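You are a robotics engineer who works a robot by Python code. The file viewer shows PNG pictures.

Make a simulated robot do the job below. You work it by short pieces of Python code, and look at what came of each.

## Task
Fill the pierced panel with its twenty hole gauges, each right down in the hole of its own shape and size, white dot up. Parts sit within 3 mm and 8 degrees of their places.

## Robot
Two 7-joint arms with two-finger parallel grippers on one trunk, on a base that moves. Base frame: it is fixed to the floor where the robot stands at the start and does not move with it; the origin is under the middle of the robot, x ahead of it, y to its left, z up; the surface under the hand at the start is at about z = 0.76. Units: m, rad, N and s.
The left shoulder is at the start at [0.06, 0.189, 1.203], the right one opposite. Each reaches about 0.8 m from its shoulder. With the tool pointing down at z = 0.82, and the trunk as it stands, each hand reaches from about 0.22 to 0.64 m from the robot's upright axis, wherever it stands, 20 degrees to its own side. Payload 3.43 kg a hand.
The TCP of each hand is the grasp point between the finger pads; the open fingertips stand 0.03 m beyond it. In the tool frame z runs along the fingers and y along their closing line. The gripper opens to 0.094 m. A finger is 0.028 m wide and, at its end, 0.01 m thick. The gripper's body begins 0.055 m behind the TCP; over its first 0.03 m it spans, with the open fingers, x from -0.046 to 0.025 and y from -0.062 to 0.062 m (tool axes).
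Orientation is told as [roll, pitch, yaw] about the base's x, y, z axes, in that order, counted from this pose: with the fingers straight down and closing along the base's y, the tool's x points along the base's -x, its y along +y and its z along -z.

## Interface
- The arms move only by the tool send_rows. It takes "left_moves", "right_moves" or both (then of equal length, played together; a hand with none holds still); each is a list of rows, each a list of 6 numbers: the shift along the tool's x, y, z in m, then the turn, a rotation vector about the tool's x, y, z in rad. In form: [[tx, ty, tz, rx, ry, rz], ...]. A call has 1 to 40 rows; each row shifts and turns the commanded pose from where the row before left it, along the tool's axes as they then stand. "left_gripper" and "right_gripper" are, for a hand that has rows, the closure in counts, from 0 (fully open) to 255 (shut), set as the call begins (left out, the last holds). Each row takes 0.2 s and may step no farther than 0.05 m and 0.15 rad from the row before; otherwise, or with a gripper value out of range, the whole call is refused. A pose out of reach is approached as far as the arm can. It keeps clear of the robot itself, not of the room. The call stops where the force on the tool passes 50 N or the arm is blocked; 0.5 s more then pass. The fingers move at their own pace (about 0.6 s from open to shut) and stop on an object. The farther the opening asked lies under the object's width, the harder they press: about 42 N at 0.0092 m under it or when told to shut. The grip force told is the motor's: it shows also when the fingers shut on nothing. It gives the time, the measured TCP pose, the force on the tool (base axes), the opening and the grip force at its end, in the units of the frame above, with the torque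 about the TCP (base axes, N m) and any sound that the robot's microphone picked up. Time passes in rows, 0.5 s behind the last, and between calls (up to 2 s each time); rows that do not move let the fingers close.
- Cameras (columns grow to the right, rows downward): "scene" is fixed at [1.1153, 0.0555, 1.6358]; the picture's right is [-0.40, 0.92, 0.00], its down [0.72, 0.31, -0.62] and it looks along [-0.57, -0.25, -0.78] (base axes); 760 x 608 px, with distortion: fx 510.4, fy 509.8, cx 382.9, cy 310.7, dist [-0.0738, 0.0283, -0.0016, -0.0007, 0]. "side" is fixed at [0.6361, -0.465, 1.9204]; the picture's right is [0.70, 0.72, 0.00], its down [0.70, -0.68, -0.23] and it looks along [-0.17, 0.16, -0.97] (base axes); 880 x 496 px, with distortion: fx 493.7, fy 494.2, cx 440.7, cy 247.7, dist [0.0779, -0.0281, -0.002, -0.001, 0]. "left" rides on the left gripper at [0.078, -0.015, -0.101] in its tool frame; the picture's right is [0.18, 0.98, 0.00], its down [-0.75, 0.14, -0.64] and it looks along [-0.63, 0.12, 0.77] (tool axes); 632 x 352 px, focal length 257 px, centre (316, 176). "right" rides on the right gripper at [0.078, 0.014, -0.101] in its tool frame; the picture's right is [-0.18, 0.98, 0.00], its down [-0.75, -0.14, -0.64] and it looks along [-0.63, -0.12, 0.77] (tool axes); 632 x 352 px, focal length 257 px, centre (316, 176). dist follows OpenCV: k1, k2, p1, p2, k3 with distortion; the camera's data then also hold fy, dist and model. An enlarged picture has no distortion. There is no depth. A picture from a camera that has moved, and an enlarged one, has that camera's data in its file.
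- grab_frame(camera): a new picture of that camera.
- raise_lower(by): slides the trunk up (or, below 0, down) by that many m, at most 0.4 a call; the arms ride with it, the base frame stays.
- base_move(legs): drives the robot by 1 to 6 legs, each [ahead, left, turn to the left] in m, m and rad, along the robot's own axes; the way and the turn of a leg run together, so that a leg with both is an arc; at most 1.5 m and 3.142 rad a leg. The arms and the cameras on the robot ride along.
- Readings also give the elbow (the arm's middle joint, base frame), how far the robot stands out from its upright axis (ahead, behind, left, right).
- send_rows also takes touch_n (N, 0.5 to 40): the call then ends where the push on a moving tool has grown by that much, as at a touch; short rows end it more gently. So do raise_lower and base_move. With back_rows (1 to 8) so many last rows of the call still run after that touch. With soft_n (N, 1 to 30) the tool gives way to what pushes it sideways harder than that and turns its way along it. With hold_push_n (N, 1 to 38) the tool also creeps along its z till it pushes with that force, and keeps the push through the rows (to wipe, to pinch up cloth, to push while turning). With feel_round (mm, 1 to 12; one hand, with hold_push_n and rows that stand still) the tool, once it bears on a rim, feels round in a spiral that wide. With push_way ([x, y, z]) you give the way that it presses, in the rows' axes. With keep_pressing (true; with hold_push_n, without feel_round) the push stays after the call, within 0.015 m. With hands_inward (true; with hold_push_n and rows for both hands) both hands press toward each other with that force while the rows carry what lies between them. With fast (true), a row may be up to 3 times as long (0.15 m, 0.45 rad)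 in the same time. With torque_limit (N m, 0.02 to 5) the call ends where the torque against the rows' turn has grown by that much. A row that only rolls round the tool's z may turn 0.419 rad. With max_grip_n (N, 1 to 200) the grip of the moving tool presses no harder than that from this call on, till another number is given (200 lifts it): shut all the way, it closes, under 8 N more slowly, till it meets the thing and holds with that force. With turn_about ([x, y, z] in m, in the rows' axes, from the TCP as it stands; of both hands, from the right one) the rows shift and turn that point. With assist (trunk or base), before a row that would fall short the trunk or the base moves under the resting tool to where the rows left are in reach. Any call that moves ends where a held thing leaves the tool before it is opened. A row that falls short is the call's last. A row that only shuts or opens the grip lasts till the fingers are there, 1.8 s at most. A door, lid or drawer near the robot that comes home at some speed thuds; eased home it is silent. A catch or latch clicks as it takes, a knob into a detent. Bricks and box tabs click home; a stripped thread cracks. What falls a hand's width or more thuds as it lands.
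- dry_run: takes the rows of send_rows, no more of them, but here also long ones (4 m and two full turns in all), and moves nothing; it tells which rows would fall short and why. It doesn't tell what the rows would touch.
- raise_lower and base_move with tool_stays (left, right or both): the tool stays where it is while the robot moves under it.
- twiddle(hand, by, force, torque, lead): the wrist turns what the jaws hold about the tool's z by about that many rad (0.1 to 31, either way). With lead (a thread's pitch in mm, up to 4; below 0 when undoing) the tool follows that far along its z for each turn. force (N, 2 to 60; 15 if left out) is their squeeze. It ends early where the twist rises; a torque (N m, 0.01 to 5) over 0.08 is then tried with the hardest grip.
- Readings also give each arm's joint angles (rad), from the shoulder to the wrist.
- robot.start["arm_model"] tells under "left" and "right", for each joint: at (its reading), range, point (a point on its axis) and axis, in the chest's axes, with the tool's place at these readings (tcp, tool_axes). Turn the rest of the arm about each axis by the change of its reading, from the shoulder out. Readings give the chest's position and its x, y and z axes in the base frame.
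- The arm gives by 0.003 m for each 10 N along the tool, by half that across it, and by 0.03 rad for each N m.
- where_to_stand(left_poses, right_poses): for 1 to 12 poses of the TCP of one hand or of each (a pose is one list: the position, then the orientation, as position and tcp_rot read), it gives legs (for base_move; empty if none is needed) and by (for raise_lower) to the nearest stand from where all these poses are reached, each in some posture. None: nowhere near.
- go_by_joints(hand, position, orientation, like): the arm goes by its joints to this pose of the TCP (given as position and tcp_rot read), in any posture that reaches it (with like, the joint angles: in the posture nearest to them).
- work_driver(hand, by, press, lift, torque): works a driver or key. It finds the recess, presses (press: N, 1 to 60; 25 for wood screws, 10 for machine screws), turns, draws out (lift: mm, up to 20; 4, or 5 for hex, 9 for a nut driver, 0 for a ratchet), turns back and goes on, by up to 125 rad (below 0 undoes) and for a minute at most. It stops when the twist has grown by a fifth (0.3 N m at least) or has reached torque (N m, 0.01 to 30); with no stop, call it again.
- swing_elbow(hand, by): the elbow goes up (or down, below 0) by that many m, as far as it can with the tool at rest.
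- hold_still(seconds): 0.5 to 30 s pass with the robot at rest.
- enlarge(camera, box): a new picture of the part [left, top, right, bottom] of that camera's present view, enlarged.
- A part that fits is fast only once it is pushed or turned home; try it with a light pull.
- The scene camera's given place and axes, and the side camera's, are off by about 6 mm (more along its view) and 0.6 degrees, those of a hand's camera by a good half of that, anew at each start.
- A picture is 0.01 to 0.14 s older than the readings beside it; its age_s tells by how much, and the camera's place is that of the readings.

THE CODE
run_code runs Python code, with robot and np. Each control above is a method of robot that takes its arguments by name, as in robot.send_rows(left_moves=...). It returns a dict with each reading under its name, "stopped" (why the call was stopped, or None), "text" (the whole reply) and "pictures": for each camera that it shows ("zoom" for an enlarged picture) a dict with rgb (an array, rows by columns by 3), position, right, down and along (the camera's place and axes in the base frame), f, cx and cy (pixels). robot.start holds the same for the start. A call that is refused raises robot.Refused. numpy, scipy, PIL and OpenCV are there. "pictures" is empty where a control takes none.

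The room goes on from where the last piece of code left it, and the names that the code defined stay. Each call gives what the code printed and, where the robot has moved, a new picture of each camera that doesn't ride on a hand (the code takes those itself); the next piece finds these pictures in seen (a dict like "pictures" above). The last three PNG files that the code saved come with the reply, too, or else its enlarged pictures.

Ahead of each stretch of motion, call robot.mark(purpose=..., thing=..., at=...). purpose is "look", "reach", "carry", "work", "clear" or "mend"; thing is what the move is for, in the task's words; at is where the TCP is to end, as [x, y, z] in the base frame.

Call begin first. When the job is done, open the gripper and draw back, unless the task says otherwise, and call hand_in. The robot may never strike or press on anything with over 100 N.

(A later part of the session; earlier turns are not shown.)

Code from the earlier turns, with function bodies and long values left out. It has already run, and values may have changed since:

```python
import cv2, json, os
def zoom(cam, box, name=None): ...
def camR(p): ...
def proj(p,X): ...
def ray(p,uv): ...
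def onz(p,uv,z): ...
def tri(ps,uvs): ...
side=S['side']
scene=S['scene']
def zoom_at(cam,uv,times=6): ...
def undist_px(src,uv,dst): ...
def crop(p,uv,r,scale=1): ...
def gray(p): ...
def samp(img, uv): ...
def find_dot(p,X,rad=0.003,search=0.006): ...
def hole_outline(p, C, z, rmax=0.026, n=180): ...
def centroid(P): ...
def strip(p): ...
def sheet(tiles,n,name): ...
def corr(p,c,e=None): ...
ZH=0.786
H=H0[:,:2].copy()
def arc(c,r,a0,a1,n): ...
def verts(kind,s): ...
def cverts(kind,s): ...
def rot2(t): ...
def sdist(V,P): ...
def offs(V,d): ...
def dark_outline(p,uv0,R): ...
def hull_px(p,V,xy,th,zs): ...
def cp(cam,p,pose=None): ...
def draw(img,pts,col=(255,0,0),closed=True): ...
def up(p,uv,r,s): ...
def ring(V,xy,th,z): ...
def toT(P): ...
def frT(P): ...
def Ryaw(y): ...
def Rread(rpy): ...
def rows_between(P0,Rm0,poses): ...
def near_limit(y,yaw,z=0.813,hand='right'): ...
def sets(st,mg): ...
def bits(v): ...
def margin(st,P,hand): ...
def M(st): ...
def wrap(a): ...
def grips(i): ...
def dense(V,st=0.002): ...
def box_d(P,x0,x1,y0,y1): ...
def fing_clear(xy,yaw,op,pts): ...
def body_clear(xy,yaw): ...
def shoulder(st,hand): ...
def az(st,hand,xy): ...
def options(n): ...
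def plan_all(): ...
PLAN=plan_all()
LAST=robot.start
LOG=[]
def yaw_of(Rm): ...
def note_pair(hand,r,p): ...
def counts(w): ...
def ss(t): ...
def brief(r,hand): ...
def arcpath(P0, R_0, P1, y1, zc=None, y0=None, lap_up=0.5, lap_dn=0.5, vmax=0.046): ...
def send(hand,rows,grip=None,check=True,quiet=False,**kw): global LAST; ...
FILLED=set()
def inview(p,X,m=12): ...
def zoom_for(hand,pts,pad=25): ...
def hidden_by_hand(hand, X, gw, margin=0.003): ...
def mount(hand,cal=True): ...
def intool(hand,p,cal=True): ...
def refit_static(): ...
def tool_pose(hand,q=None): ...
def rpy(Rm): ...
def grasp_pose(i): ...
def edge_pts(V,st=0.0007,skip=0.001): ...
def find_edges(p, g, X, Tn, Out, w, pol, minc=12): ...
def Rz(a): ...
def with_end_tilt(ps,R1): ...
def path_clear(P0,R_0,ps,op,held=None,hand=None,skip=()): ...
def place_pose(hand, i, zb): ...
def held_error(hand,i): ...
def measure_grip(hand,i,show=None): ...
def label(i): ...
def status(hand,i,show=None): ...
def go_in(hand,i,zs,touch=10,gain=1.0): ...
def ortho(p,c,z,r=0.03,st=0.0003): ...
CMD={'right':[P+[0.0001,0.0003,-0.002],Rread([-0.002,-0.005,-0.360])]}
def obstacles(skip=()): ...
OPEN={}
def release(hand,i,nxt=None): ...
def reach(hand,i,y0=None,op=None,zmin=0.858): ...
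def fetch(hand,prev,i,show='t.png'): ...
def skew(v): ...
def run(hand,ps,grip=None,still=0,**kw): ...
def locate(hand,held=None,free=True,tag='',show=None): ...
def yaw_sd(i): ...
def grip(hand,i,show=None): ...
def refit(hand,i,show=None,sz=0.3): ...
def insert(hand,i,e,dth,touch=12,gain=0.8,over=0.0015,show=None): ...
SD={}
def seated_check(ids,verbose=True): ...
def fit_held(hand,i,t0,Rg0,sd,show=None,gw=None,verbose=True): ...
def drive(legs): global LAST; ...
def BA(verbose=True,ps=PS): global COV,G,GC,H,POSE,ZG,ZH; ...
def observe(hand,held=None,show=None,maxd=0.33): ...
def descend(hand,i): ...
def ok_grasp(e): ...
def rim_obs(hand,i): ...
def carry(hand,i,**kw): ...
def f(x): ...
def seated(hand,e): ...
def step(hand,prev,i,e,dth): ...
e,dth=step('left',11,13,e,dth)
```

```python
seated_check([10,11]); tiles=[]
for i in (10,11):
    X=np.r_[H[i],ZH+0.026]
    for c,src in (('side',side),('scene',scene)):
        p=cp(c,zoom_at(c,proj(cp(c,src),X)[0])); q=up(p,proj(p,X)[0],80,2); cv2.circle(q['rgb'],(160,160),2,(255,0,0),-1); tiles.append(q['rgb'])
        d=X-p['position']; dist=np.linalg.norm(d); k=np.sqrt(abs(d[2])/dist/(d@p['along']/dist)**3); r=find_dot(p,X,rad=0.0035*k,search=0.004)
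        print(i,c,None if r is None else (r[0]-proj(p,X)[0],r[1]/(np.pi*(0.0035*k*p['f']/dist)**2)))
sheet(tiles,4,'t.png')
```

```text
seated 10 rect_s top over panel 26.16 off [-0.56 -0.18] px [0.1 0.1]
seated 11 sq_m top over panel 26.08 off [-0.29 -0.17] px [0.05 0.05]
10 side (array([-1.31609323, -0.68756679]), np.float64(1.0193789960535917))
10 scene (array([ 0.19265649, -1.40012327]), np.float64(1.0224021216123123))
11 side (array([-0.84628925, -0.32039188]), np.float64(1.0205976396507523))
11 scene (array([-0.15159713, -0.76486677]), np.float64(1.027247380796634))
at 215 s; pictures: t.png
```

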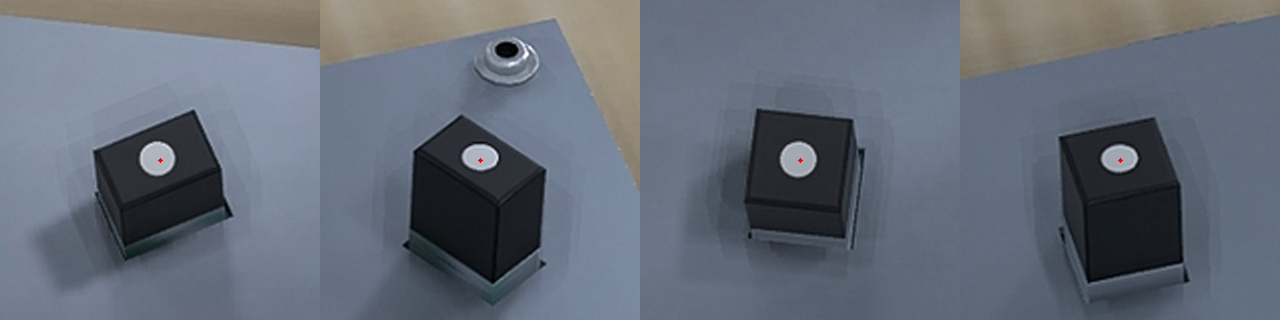

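```python
e,dth=step('left',13,14,e,dth)
```

```text
left t 216.5 pos [0.4861, -0.0683, 0.8208] rot [0.002, 0.001, -1.414] F [0.0, 0.1, -0.6] M [0.02, -0.04, -0.02] grip 0.0232 27.3 stopped: None
left72 []
   seated dots [12, 19]
  seat measured-commanded mm [ 0.11 -0.8   1.13] mrad [ 0.4 -2.4 -1. ]
  held 13 shift [-0.09 -0.06  0.05  0.1  -0.24  0.38 -0.06] n [32, 29, 40] res px [0.03, -0.27, 0.03] t [-0.35 -0.27 10.74]
  foot vs hole mm [  0.29  -0.99 -13.69] turn deg -0.16 tilt [-0.0026  0.0006]
open to 0.0398 room 0.0253
left t 217.0 pos [0.4866, -0.0686, 0.8204] rot [-0.001, -0.002, -1.414] F [-0.1, 0.7, 0.5] M [-0.03, 0.02, 0.05] grip 0.0403 0.0 stopped: None
reach rows 18 laps 0.55 0.55 clear [0.0071 0.0063 0.1334]
left t 221.6 pos [0.8619, -0.2707, 0.8118] rot [-0.002, -0.005, -1.396] F [0.2, -0.8, 0.5] M [-0.04, -0.01, 0.0] grip 0.0403 0.0 stopped: None
left73 ['G14', 'G17']
  reach measured-commanded mm [-0.29 -1.23 -0.27] mrad [-3.9  2.7 -1.2]
  off the grasp, tool axes mm [-1.15 -0.52  0.26] yaw -0.0012
seated 13 hex_l top over panel 26.12 off [-0.34 -0.25] px [0.01 0.02]
left t 223.0 pos [0.8619, -0.2702, 0.8119] rot [-0.003, -0.001, -1.398] F [0.4, -0.2, -0.3] M [-0.02, 0.0, 0.02] grip 0.0259 24.7 stopped: None
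left74 ['G17']
  grip measured-commanded mm [-0.74 -0.39 -0.01] mrad [-1.6  2.5 -1. ]
  held 14 shift [ 0.11 -0.32  0.32 -0.75 -0.47  0.   -0.09] n [23, 24, 40] res px [0.12, -0.47, 0.08] t [ 0.68 -0.32 11.15]
carry rows 17 laps 0.7 0.7 clear [0.019 0.133 0.008]
left t 227.6 pos [0.4711, -0.3032, 0.8413] rot [-0.004, -0.002, -1.218] F [-0.3, 0.2, -0.1] M [0.01, -0.02, 0.01] grip 0.0259 24.9 stopped: None
left75 ['H16']
   seated dots [2, 5, 8, 11]
  hover measured-commanded mm [-0.3  -0.96 -0.4 ] mrad [-2.7  1.1  2.1]
  held 14 shift [-0.03 -0.04  0.01 -0.59 -0.26  0.   -0.1 ] n [23, 25, 40] res px [0.04, -0.51, 0.1] t [ 0.65 -0.36 11.16]
  foot vs hole mm [-0.39 -1.15  7.61] turn deg 0.0 tilt [0.0005 0.0027]
  rim: n 35 shift mm [-0.01  0.07] sd [0.033 0.04 ] med 0.18
  with rim: foot vs hole mm [-0.39 -1.15  7.62] turn 0.0
at 228 s; pictures: scene, side, t2.png, t.png
```

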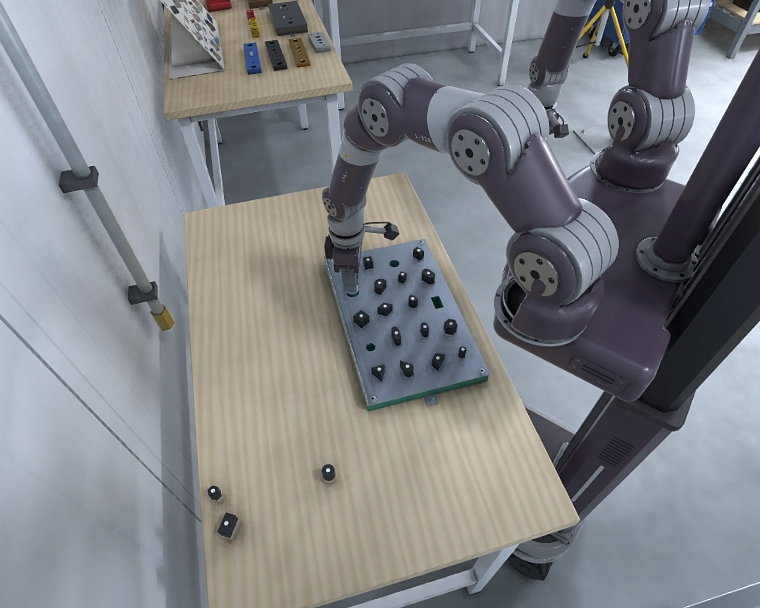

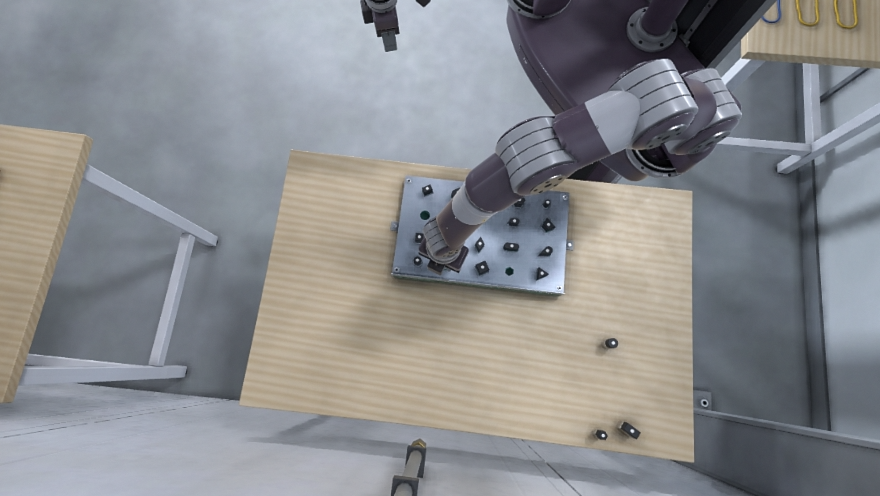

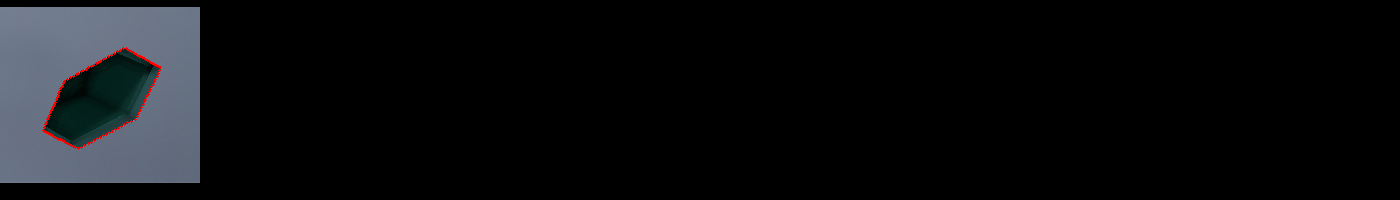

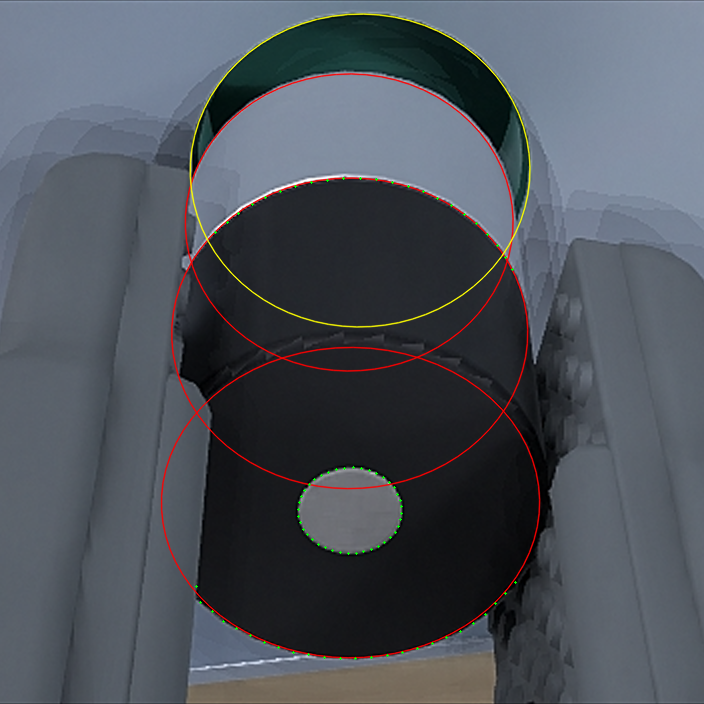

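```python
def step(hand,prev,i,e,dth,gain=0.7):
    e,dth=insert(hand,prev,e,dth,gain=gain); assert seated(hand,e),'not seated'
    release(hand,prev,i); e=reach(hand,i,y0=PLAN[prev]['yh']); seated_check([j for j in FILLED if j not in SD]); assert ok_grasp(e)
    grip(hand,i); return carry(hand,i,show='t.png')
e,dth=step('left',14,15,e,dth,0.8)
```

```text
left t 229.3 pos [0.4697, -0.3023, 0.821] rot [-0.004, 0.0, -1.218] F [-0.2, 0.3, -1.0] M [0.0, -0.01, 0.0] grip 0.0259 25.3 stopped: None
left76 ['H16']
   seated dots [2, 4, 5, 8, 11]
  seat measured-commanded mm [ 0.57 -0.57  1.35] mrad [-1.4  0.8  1.6]
  held 14 shift [-0.04 -0.03  0.03 -0.53 -0.21  0.   -0.11] n [23, 25, 40] res px [0.01, -0.49, 0.1] t [ 0.64 -0.35 11.18]
  foot vs hole mm [  0.72  -0.22 -13.73] turn deg 0.0 tilt [0.0002 0.0015]
open to 0.0368 room 0.013
left t 229.9 pos [0.4704, -0.3014, 0.8205] rot [-0.002, 0.0, -1.218] F [-0.5, 0.3, 0.3] M [0.01, -0.01, -0.01] grip 0.0371 0.2 stopped: None
reach rows 18 laps 0.55 0.55 clear [0.0038 0.0073 0.2274]
left t 234.5 pos [0.8604, -0.16, 0.8128] rot [-0.002, 0.0, -1.218] F [1.0, 0.2, 0.5] M [0.01, -0.01, 0.02] grip 0.0371 0.2 stopped: None
left77 ['G15']
  reach measured-commanded mm [0.86 1.24 0.5 ] mrad [-2.5  3.3  1.4]
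  off the grasp, tool axes mm [ 0.9   1.23 -0.49] yaw 0.0014
seated 14 hidden in a camera
left t 235.5 pos [0.8602, -0.1596, 0.8131] rot [-0.001, 0.0, -1.217] F [0.2, -0.4, 1.6] M [-0.01, -0.04, 0.01] grip 0.0208 28.3 stopped: None
left78 []
  grip measured-commanded mm [-0.4   0.69  0.15] mrad [-0.1  1.6  3.5]
  held 15 shift [-0.24 -0.32  0.32  0.12 -0.67  0.   -0.11] n [21, 24, 40] res px [0.1, -0.48, 0.07] t [-1.27 -0.32 11.66]
carry rows 20 laps 0.7 0.7 clear [0.018 0.228 0.008]
left t 240.7 pos [0.3523, -0.2485, 0.8434] rot [-0.001, 0.0, -1.217] F [-0.3, -0.1, -0.4] M [-0.02, -0.01, 0.01] grip 0.0208 28.1 stopped: None
left79 ['H16']
   seated dots [0, 1, 4, 5, 10]
  hover measured-commanded mm [0.23 0.42 0.47] mrad [0.1 1.3 3.3]
  held 15 shift [-0.05 -0.01  0.01 -0.02 -0.27 -0.   -0.1 ] n [21, 24, 40] res px [0.03, -0.42, 0.07] t [-1.33 -0.33 11.67]
  foot vs hole mm [0.17 0.38 8.46] turn deg 0.0 tilt [0.0012 0.0001]
  rim: n 30 shift mm [-0.    0.04] sd [0.031 0.041] med 0.13
  with rim: foot vs hole mm [0.16 0.37 8.47] turn 0.0
at 241 s; pictures: scene, side, t2.png, t.png
```

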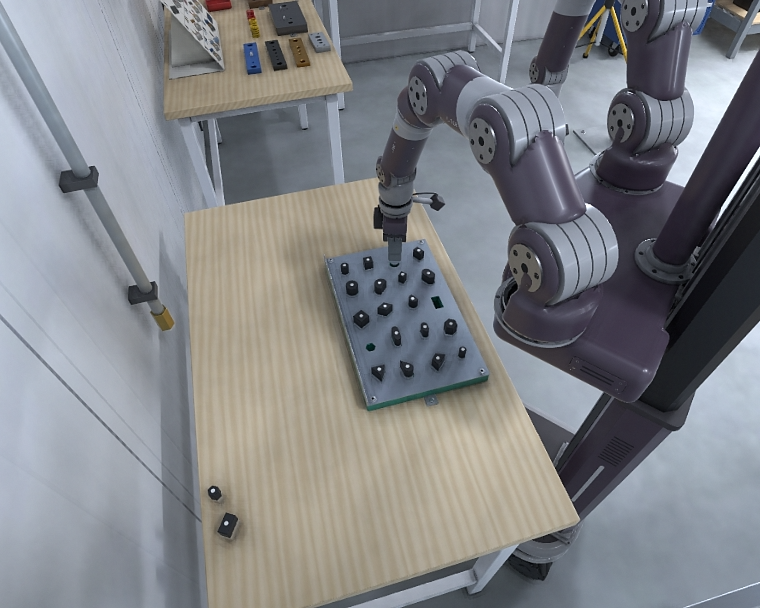

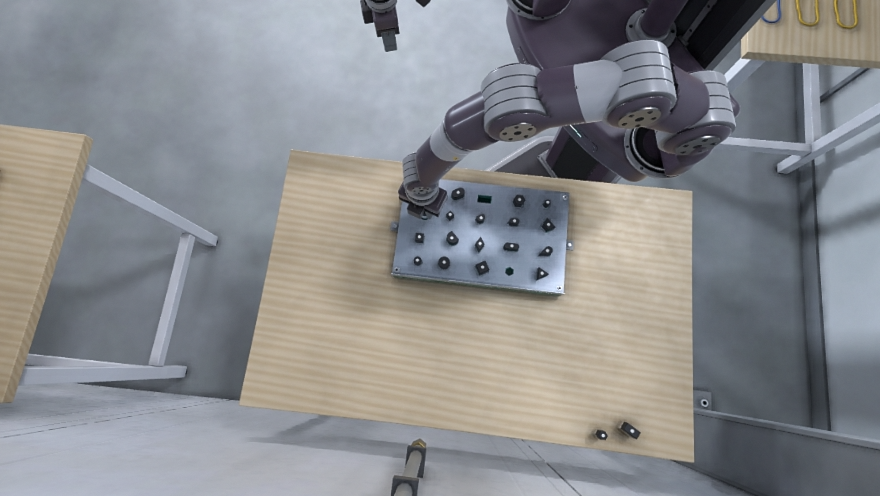

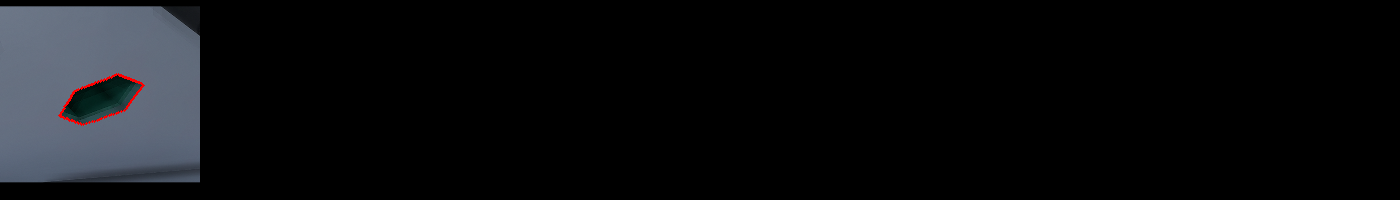

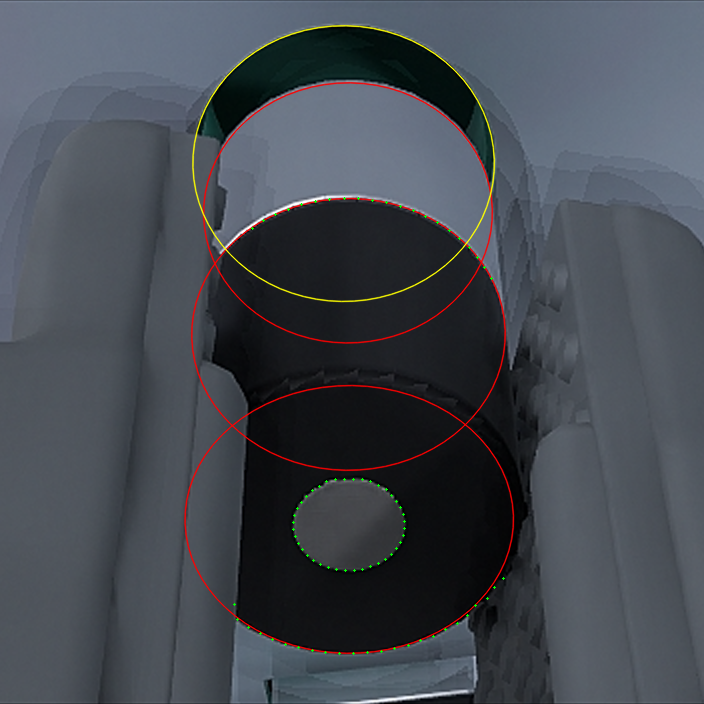

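```python
seated_check([14])
e,dth=step('left',15,16,e,dth,0.65)
```

```text
seated 14 circ_l top over panel 26.21 off [0.47 0.09] px [0.04 0.04]
left t 242.5 pos [0.3518, -0.2493, 0.8203] rot [0.001, 0.002, -1.217] F [0.2, 0.2, 0.3] M [0.0, -0.03, 0.02] grip 0.0208 28.2 stopped: None
left80 ['H16']
   seated dots [0, 1, 4, 5, 18, 10]
  seat measured-commanded mm [-0.17 -0.03  1.98] mrad [ 0.6 -0.2  3.8]
  held 15 shift [-0.03 -0.01  0.02  0.02 -0.32 -0.   -0.14] n [21, 24, 40] res px [0.03, -0.47, 0.1] t [-1.31 -0.33 11.68]
  foot vs hole mm [ -0.2   -0.08 -13.54] turn deg 0.0 tilt [ 0.     -0.0003]
open to 0.0318 room 0.0207
left t 243.0 pos [0.3517, -0.2496, 0.8203] rot [0.001, 0.002, -1.217] F [0.4, -0.8, 0.0] M [-0.01, -0.01, -0.01] grip 0.032 0.1 stopped: None
reach rows 24 laps 0.55 0.55 clear [0.0043 0.0073 0.0283]
left t 249.0 pos [0.9711, -0.3231, 0.8132] rot [-0.003, 0.001, -1.334] F [-0.1, -0.1, 0.2] M [0.03, 0.03, -0.02] grip 0.032 0.0 stopped: None
left81 ['G16', 'G17']
  reach measured-commanded mm [ 1.08 -1.21  0.28] mrad [0.5 0.3 4. ]
  off the grasp, tool axes mm [-1.41  0.73 -0.28] yaw 0.004
seated 15 hidden in a camera
left t 250.2 pos [0.971, -0.323, 0.8129] rot [0.002, -0.004, -1.334] F [0.3, -0.8, 0.5] M [-0.03, -0.01, 0.02] grip 0.0161 25.3 stopped: None
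left82 ['G17']
  grip measured-commanded mm [ 0.83 -1.11  0.2 ] mrad [-3.8 -3.3  4.8]
  held 16 shift [-0.98 -0.19  0.94  1.1  -1.43  0.1  -0.31] n [21, 18, 40] res px [0.47, -0.82, 0.24] t [ 0.52 -0.19 12.21]
carry rows 17 laps 0.7 0.7 clear [0.023 0.028 0.008]
left t 254.6 pos [0.588, -0.2031, 0.8427] rot [-0.002, -0.003, -0.888] F [0.1, -0.6, -0.3] M [-0.03, 0.01, 0.01] grip 0.0161 24.5 stopped: None
left83 []
   seated dots [2, 6, 7, 9, 14]
  hover measured-commanded mm [-0.98  0.54  0.32] mrad [-1.2  2.  -0.3]
  held 16 shift [-0.04 -0.02  0.1   0.2  -1.11  1.65 -0.53] n [21, 17, 40] res px [0.14, -1.08, 0.53] t [ 0.48 -0.21 12.3 ]
  foot vs hole mm [-1.07  0.4   8.21] turn deg -0.11 tilt [0.0015 0.0022]
  rim: n 43 shift mm [-0.04  0.  ] sd [0.023 0.035] med 0.08
  with rim: foot vs hole mm [-1.07  0.4   8.22] turn -0.11
at 255 s; pictures: scene, side, t.png
```

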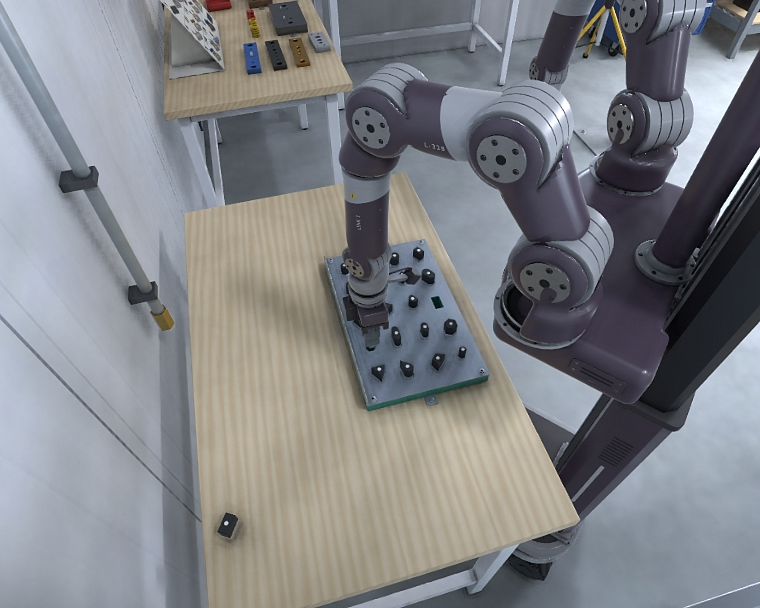

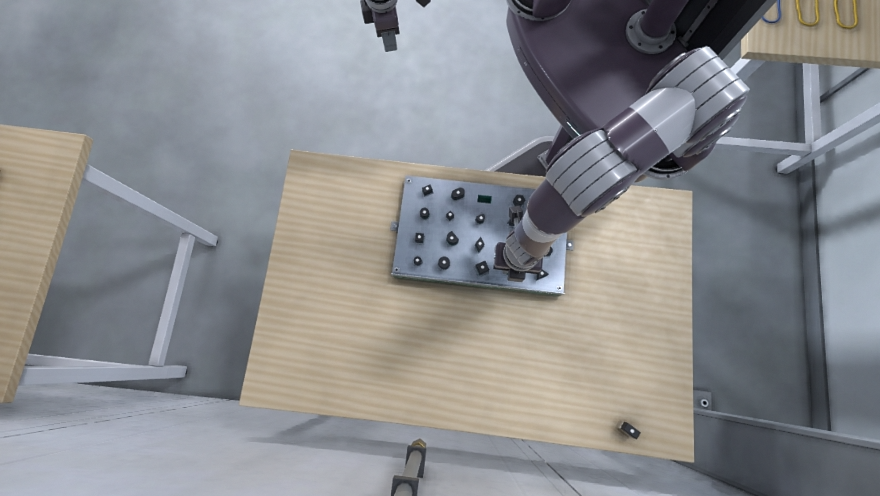

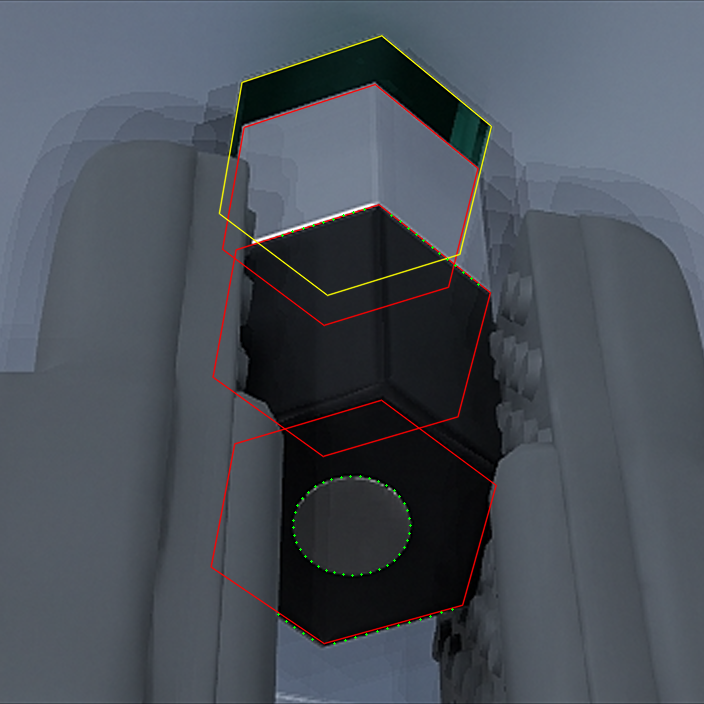

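```python
seated_check([15])
e,dth=step('left',16,17,e,dth,0.85)
```

```text
seated 15 circ_m top over panel 26.12 off [-0.47 -0.02] px [0.1 0.1]
left t 256.4 pos [0.5909, -0.2054, 0.8218] rot [-0.001, -0.003, -0.888] F [-0.7, 0.9, -0.1] M [0.06, 0.01, -0.01] grip 0.0161 24.9 stopped: None
left84 []
   seated dots [2, 4, 6, 7, 9]
  seat measured-commanded mm [ 0.25 -0.59  1.01] mrad [ 0.6  1.6 -1.2]
  held 16 shift [-0.08 -0.02  0.22  0.26 -0.79  0.71 -0.56] n [21, 17, 40] res px [0.19, -0.97, 0.57] t [ 0.43 -0.21 12.43]
  foot vs hole mm [  0.69  -0.79 -14.59] turn deg -0.05 tilt [0.0014 0.0002]
open to 0.0299 room 0.0219
left t 257.1 pos [0.5891, -0.2053, 0.8208] rot [-0.001, -0.003, -0.888] F [0.4, -0.6, 0.0] M [0.0, 0.0, 0.01] grip 0.0301 0.1 stopped: None
reach rows 26 laps 0.55 0.7 clear [0.0059 0.0061 0.0325]
left t 263.4 pos [1.0068, -0.2692, 0.8134] rot [-0.001, -0.002, -2.984] F [-0.6, -0.3, 0.6] M [0.02, 0.02, -0.01] grip 0.0301 0.0 stopped: None
left85 ['G17']
  reach measured-commanded mm [ 0.59 -0.18  0.55] mrad [-0.2  3.1  2. ]
  off the grasp, tool axes mm [ 0.63  0.31 -0.53] yaw 0.002
seated 16 hidden in a camera
left t 264.8 pos [1.0071, -0.2686, 0.811] rot [0.003, -0.005, -2.984] F [0.6, 0.5, 0.7] M [-0.04, -0.01, 0.0] grip 0.0162 26.0 stopped: None
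left86 []
  grip measured-commanded mm [ 0.32  1.23 -0.88] mrad [-3.7  3.3  2.2]
  held 17 shift [ 0.63 -0.31  0.21  0.02 -0.15 -0.56  0.07] n [22, 14, 40] res px [0.04, 0.05, -0.08] t [ 0.   -0.31 11.07]
carry rows 23 laps 0.7 0.7 clear [0.019 0.033 0.008]
left t 270.5 pos [0.4224, -0.1194, 0.8425] rot [0.003, 0.0, -2.46] F [0.1, -0.1, 0.0] M [0.03, 0.03, 0.01] grip 0.0162 26.4 stopped: None
left87 []
   seated dots [2, 1, 3, 4, 7]
  hover measured-commanded mm [-1.77 -0.58 -0.54] mrad [ 0.5 -2.9  0.3]
  held 17 shift [-0.05 -0.02  0.05  0.01 -0.13 -0.12  0.04] n [22, 14, 40] res px [0.05, 0.04, -0.06] t [-0.04 -0.32 11.12]
  foot vs hole mm [-1.7  -0.58  7.41] turn deg 0.02 tilt [-0.0028 -0.0004]
  rim: n 46 shift mm [ 0.01 -0.06] sd [0.025 0.057] med 0.04
  with rim: foot vs hole mm [-1.7  -0.56  7.42] turn 0.02
at 271 s; pictures: scene, side, t.png
```

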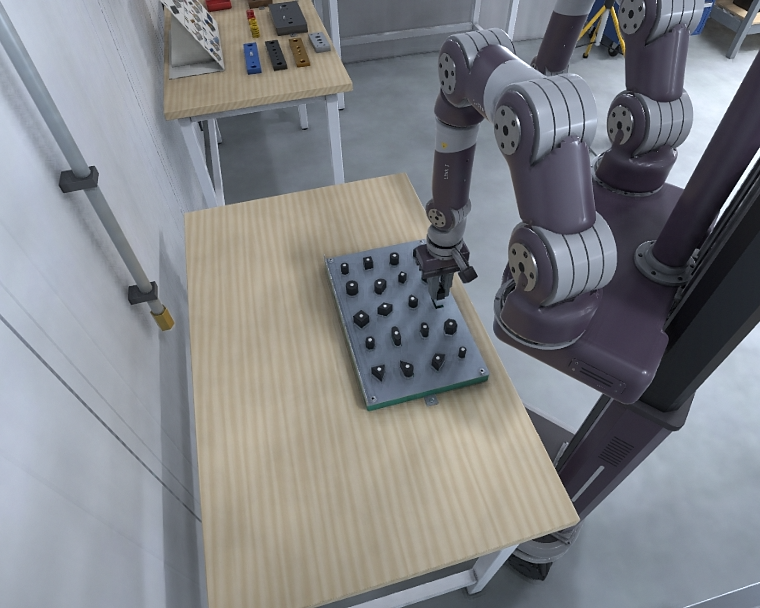

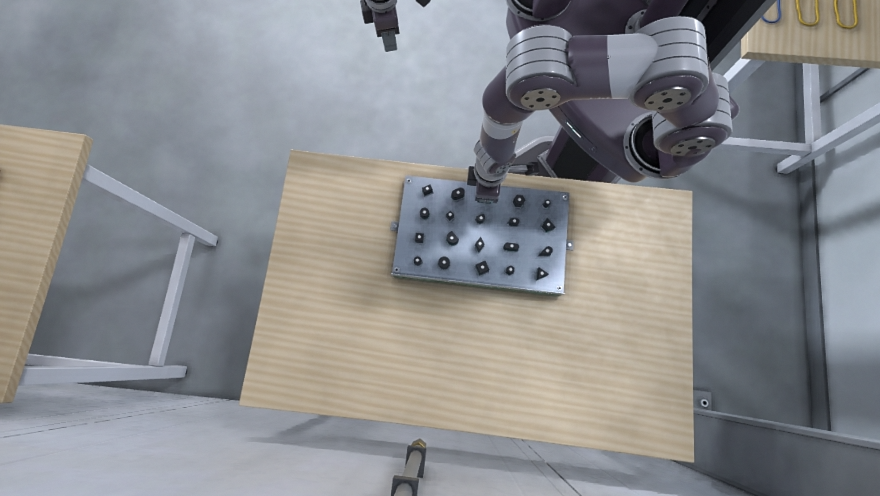

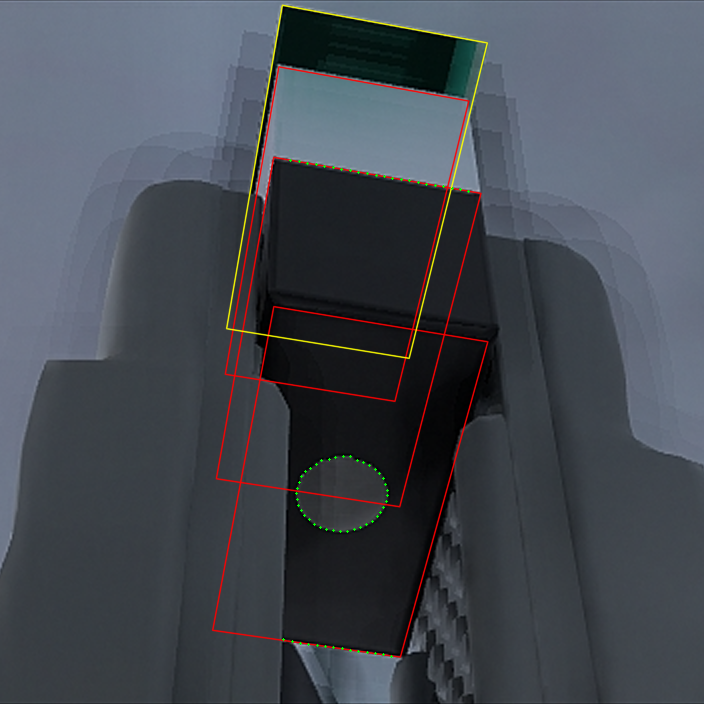

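```python
e,dth=insert('left',17,e,dth,gain=0.7); assert seated('left',e),'not seated'
release('left',17)
P,Rm=CMD['left']; tgt=frT([0.27,0.20,0.95])[0]
ps=arcpath(P,Rm,tgt,yaw_of(Rm),0.95,lap_up=0.7); st=path_clear(P,Rm,[(P,Rm)],OPEN['left']); c=path_clear(P,Rm,ps,OPEN['left']); print(len(ps),st,c); assert c[0]>st[0]-0.0007
robot.mark(purpose='clear',thing=label(17),at=[float(v) for v in tgt])
r=run('left',ps)
SD.clear(); seated_check(range(20)); print(len(SD),min(v[2] for v in SD.values()),max(v[2] for v in SD.values()))
z=zoom('side',[385,165,585,305],'z1.png'); z=zoom('scene',[310,225,510,425],'z2.png')
```

```text
left t 272.2 pos [0.4233, -0.1185, 0.8204] rot [0.002, 0.0, -2.458] F [-1.8, 0.7, -1.3] M [0.05, 0.1, 0.0] grip 0.0162 25.7 stopped: None
left88 []
   seated dots [2, 1, 3, 4, 7]
  seat measured-commanded mm [ 0.04 -0.51  1.69] mrad [ 2.1 -1.5  1.1]
  held 17 shift [-0.1  -0.02  0.13 -0.   -0.14  0.16  0.  ] n [22, 14, 40] res px [0.04, -0.03, -0.03] t [-0.09 -0.33 11.2 ]
  foot vs hole mm [  0.44  -0.41 -13.47] turn deg 0.08 tilt [-0.0018 -0.0019]
open to 0.0269 room 0.0192
left t 272.8 pos [0.4256, -0.1195, 0.8201] rot [0.002, 0.0, -2.458] F [-0.9, 0.6, 0.3] M [-0.01, -0.02, 0.01] grip 0.0273 0.1 stopped: None
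10 (np.float64(0.004478107401057632), np.float64(0.4836964789089319), 1) (np.float64(0.004478107401057632), np.float64(0.4836964789089319), 1)
left t 275.4 pos [0.3264, -0.0845, 0.9519] rot [0.003, 0.002, -2.46] F [-0.5, 0.2, -0.1] M [0.01, -0.01, -0.03] grip 0.0273 0.0 stopped: None
seated 0 sq_s top over panel 26.27 off [ 0.41 -0.53] px [0.06 0.06]
seated 1 D_s top over panel 26.29 off [0.61 0.28] px [0.08 0.09]
seated 2 sq_l top over panel 26.11 off [0.25 0.06] px [0.07 0.08]
seated 3 slot_s top over panel 26.27 off [0.35 0.46] px [0.04 0.04]
seated 4 rhomb top over panel 26.05 off [-0.11 -0.34] px [0. 0.]
seated 5 D_l top over panel 26.16 off [0.26 0.47] px [0.01 0.01]
seated 6 drop top over panel 26.28 off [-0.37 -1.31] px [0.05 0.06]
seated 7 slot_long top over panel 26.24 off [-0.47 -0.46] px [0.09 0.1 ]
seated 8 circ_ms top over panel 26.3 off [-0.33 -0.34] px [0.01 0.01]
seated 9 tri top over panel 26.08 off [ 0.34 -0.11] px [0.05 0.06]
seated 10 rect_s top over panel 26.17 off [-0.56 -0.14] px [0.1 0.1]
seated 11 sq_m top over panel 26.08 off [-0.29 -0.18] px [0.05 0.05]
seated 12 trap top over panel 26.33 off [-0.12 -0.01] px [0.02 0.02]
seated 13 hex_l top over panel 26.12 off [-0.34 -0.25] px [0.01 0.01]
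seated 14 circ_l top over panel 26.21 off [0.48 0.09] px [0.04 0.04]
seated 15 circ_m top over panel 26.13 off [-0.45 -0.02] px [0.1 0.1]
seated 16 hex_s top over panel 26.28 off [ 0.08 -0.38] px [0.08 0.09]
seated 17 rect_l top over panel 26.26 off [ 0.53 -0.1 ] px [0.01 0.01]
seated 18 slot_wide top over panel 26.23 off [ 0.61 -0.18] px [0.05 0.05]
seated 19 circ_s top over panel 26.29 off [0.33 0.33] px [0.04 0.05]
20 0.026050528821895513 0.026329570403769376
at 275 s; pictures: scene, side, z1.png, z2.png
```

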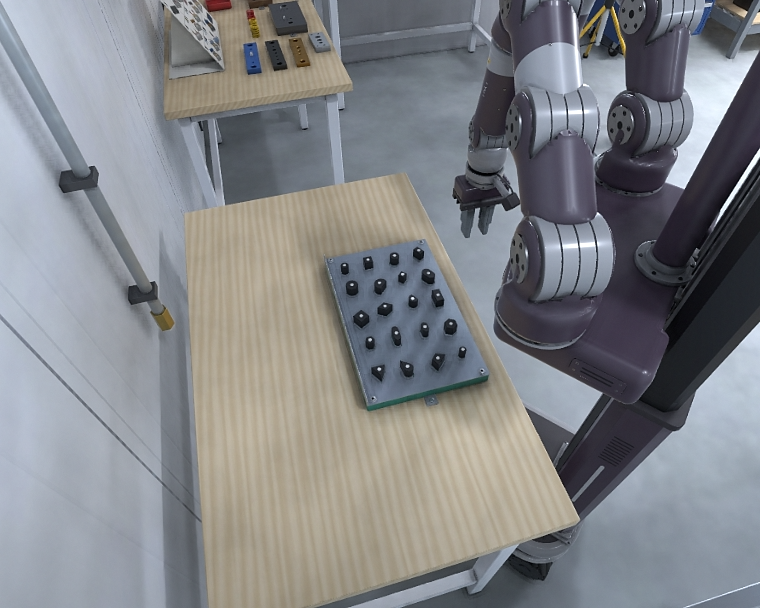

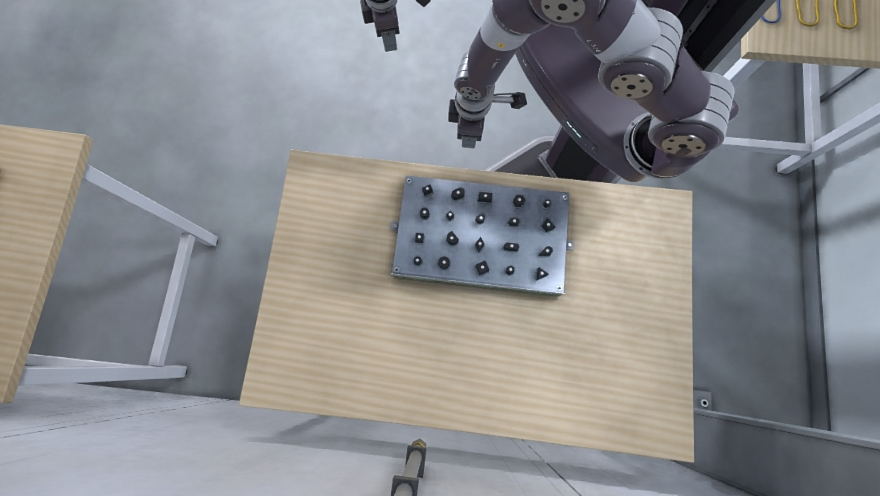

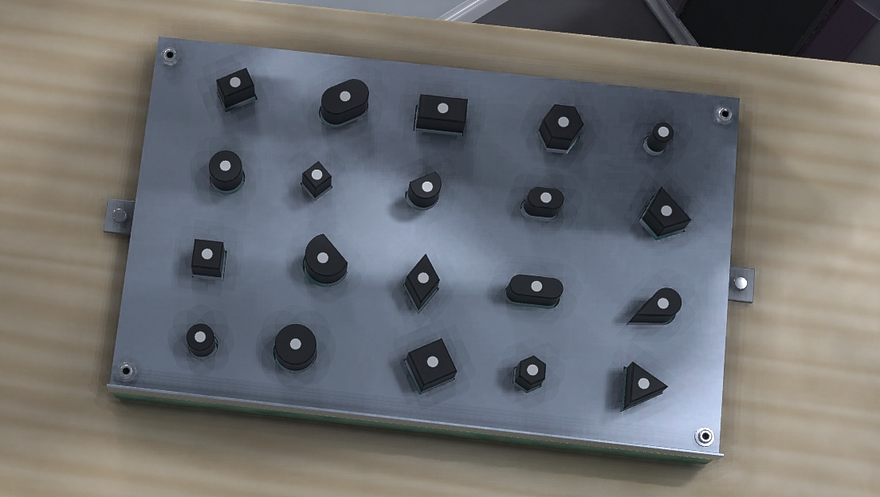

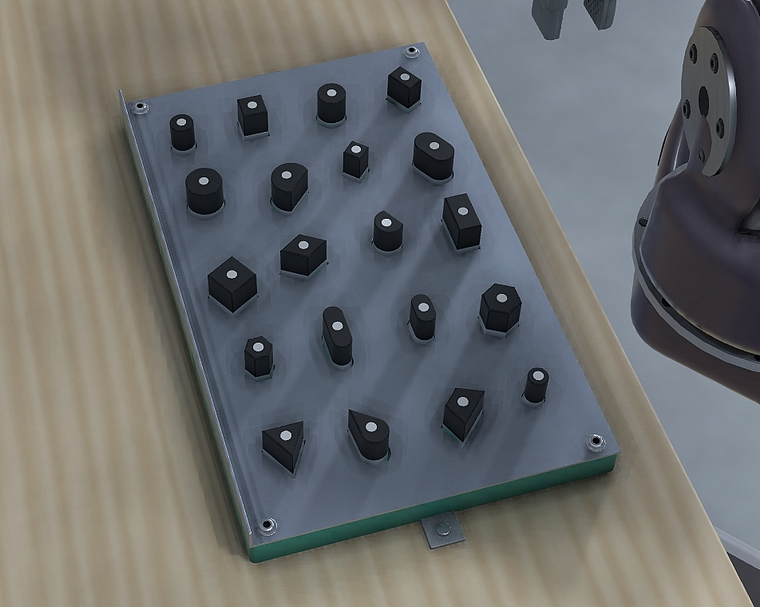

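```python
robot.mark(purpose='clear',thing='pierced panel',at=[float(v) for v in LAST['left_position']])
r=robot.send_rows(left_moves=[[0]*6],right_moves=[[0]*6],left_gripper=0,right_gripper=0); brief(r,'left'); brief(r,'right')
SD.clear(); seated_check(range(20),False); print(len(SD),min(v[2] for v in SD.values()),max(v[2] for v in SD.values()))
print([(l['clock'],l['stopped']) for l in LOG if l['stopped']], {k for l in LOG for k in l if 'sound' in k or 'heard' in k})
z=zoom('side',[385,165,585,305],'z1.png')
```

```text
left t 276.1 pos [0.3266, -0.0832, 0.9507] rot [0.001, 0.005, -2.458] F [-0.6, 0.3, 0.2] M [0.01, -0.01, -0.04] grip 0.0936 0.0 stopped: None
right t 276.1 pos [0.0217, -0.0402, 0.9303] rot [0.0, 0.004, -2.165] F [-0.1, 1.0, -0.1] M [-0.01, -0.01, 0.0] grip 0.0939 0.0 stopped: None
20 0.026049642413288332 0.026333629824530802
[(10.8, "stopped in row 6 (right hand): the force on the tool changed by as much as was asked; the commanded pose now lies on the row's line, as far along as the tool got"), (12.9, "stopped in row 8 (right hand): the force on the tool changed by as much as was asked; the commanded pose now lies on the row's line, as far along as the tool got")] set()
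at 276 s; pictures: scene, side, z1.png
```

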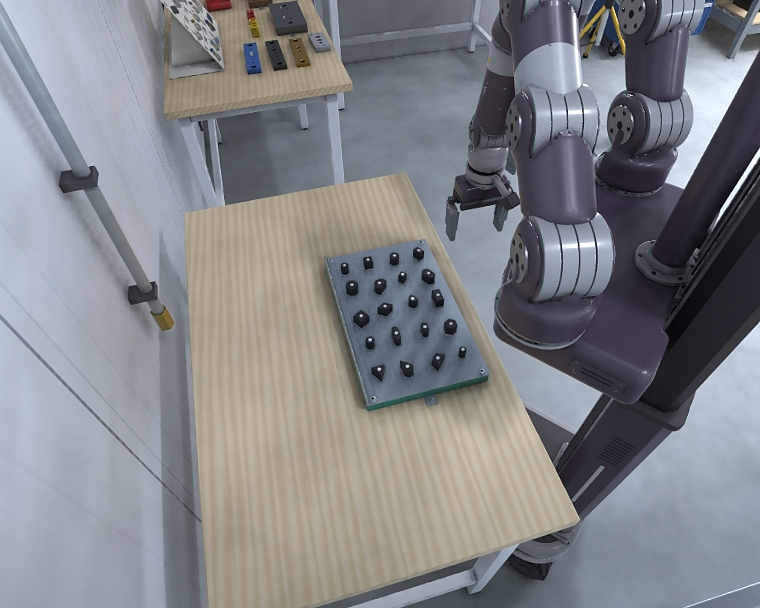

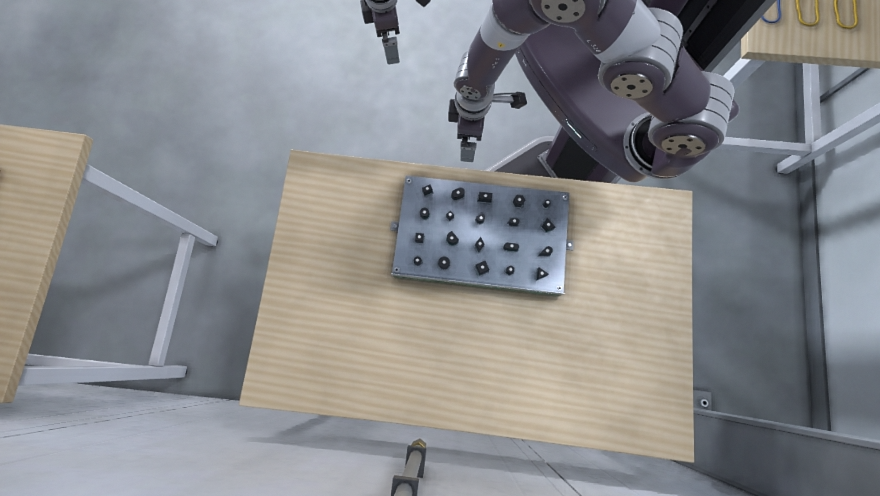

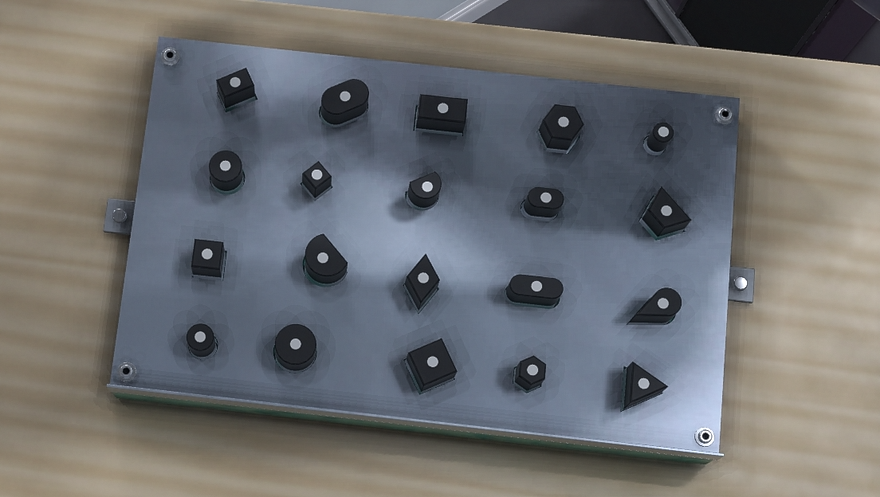

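Request:
hand_in()

```text
Handed in.
```

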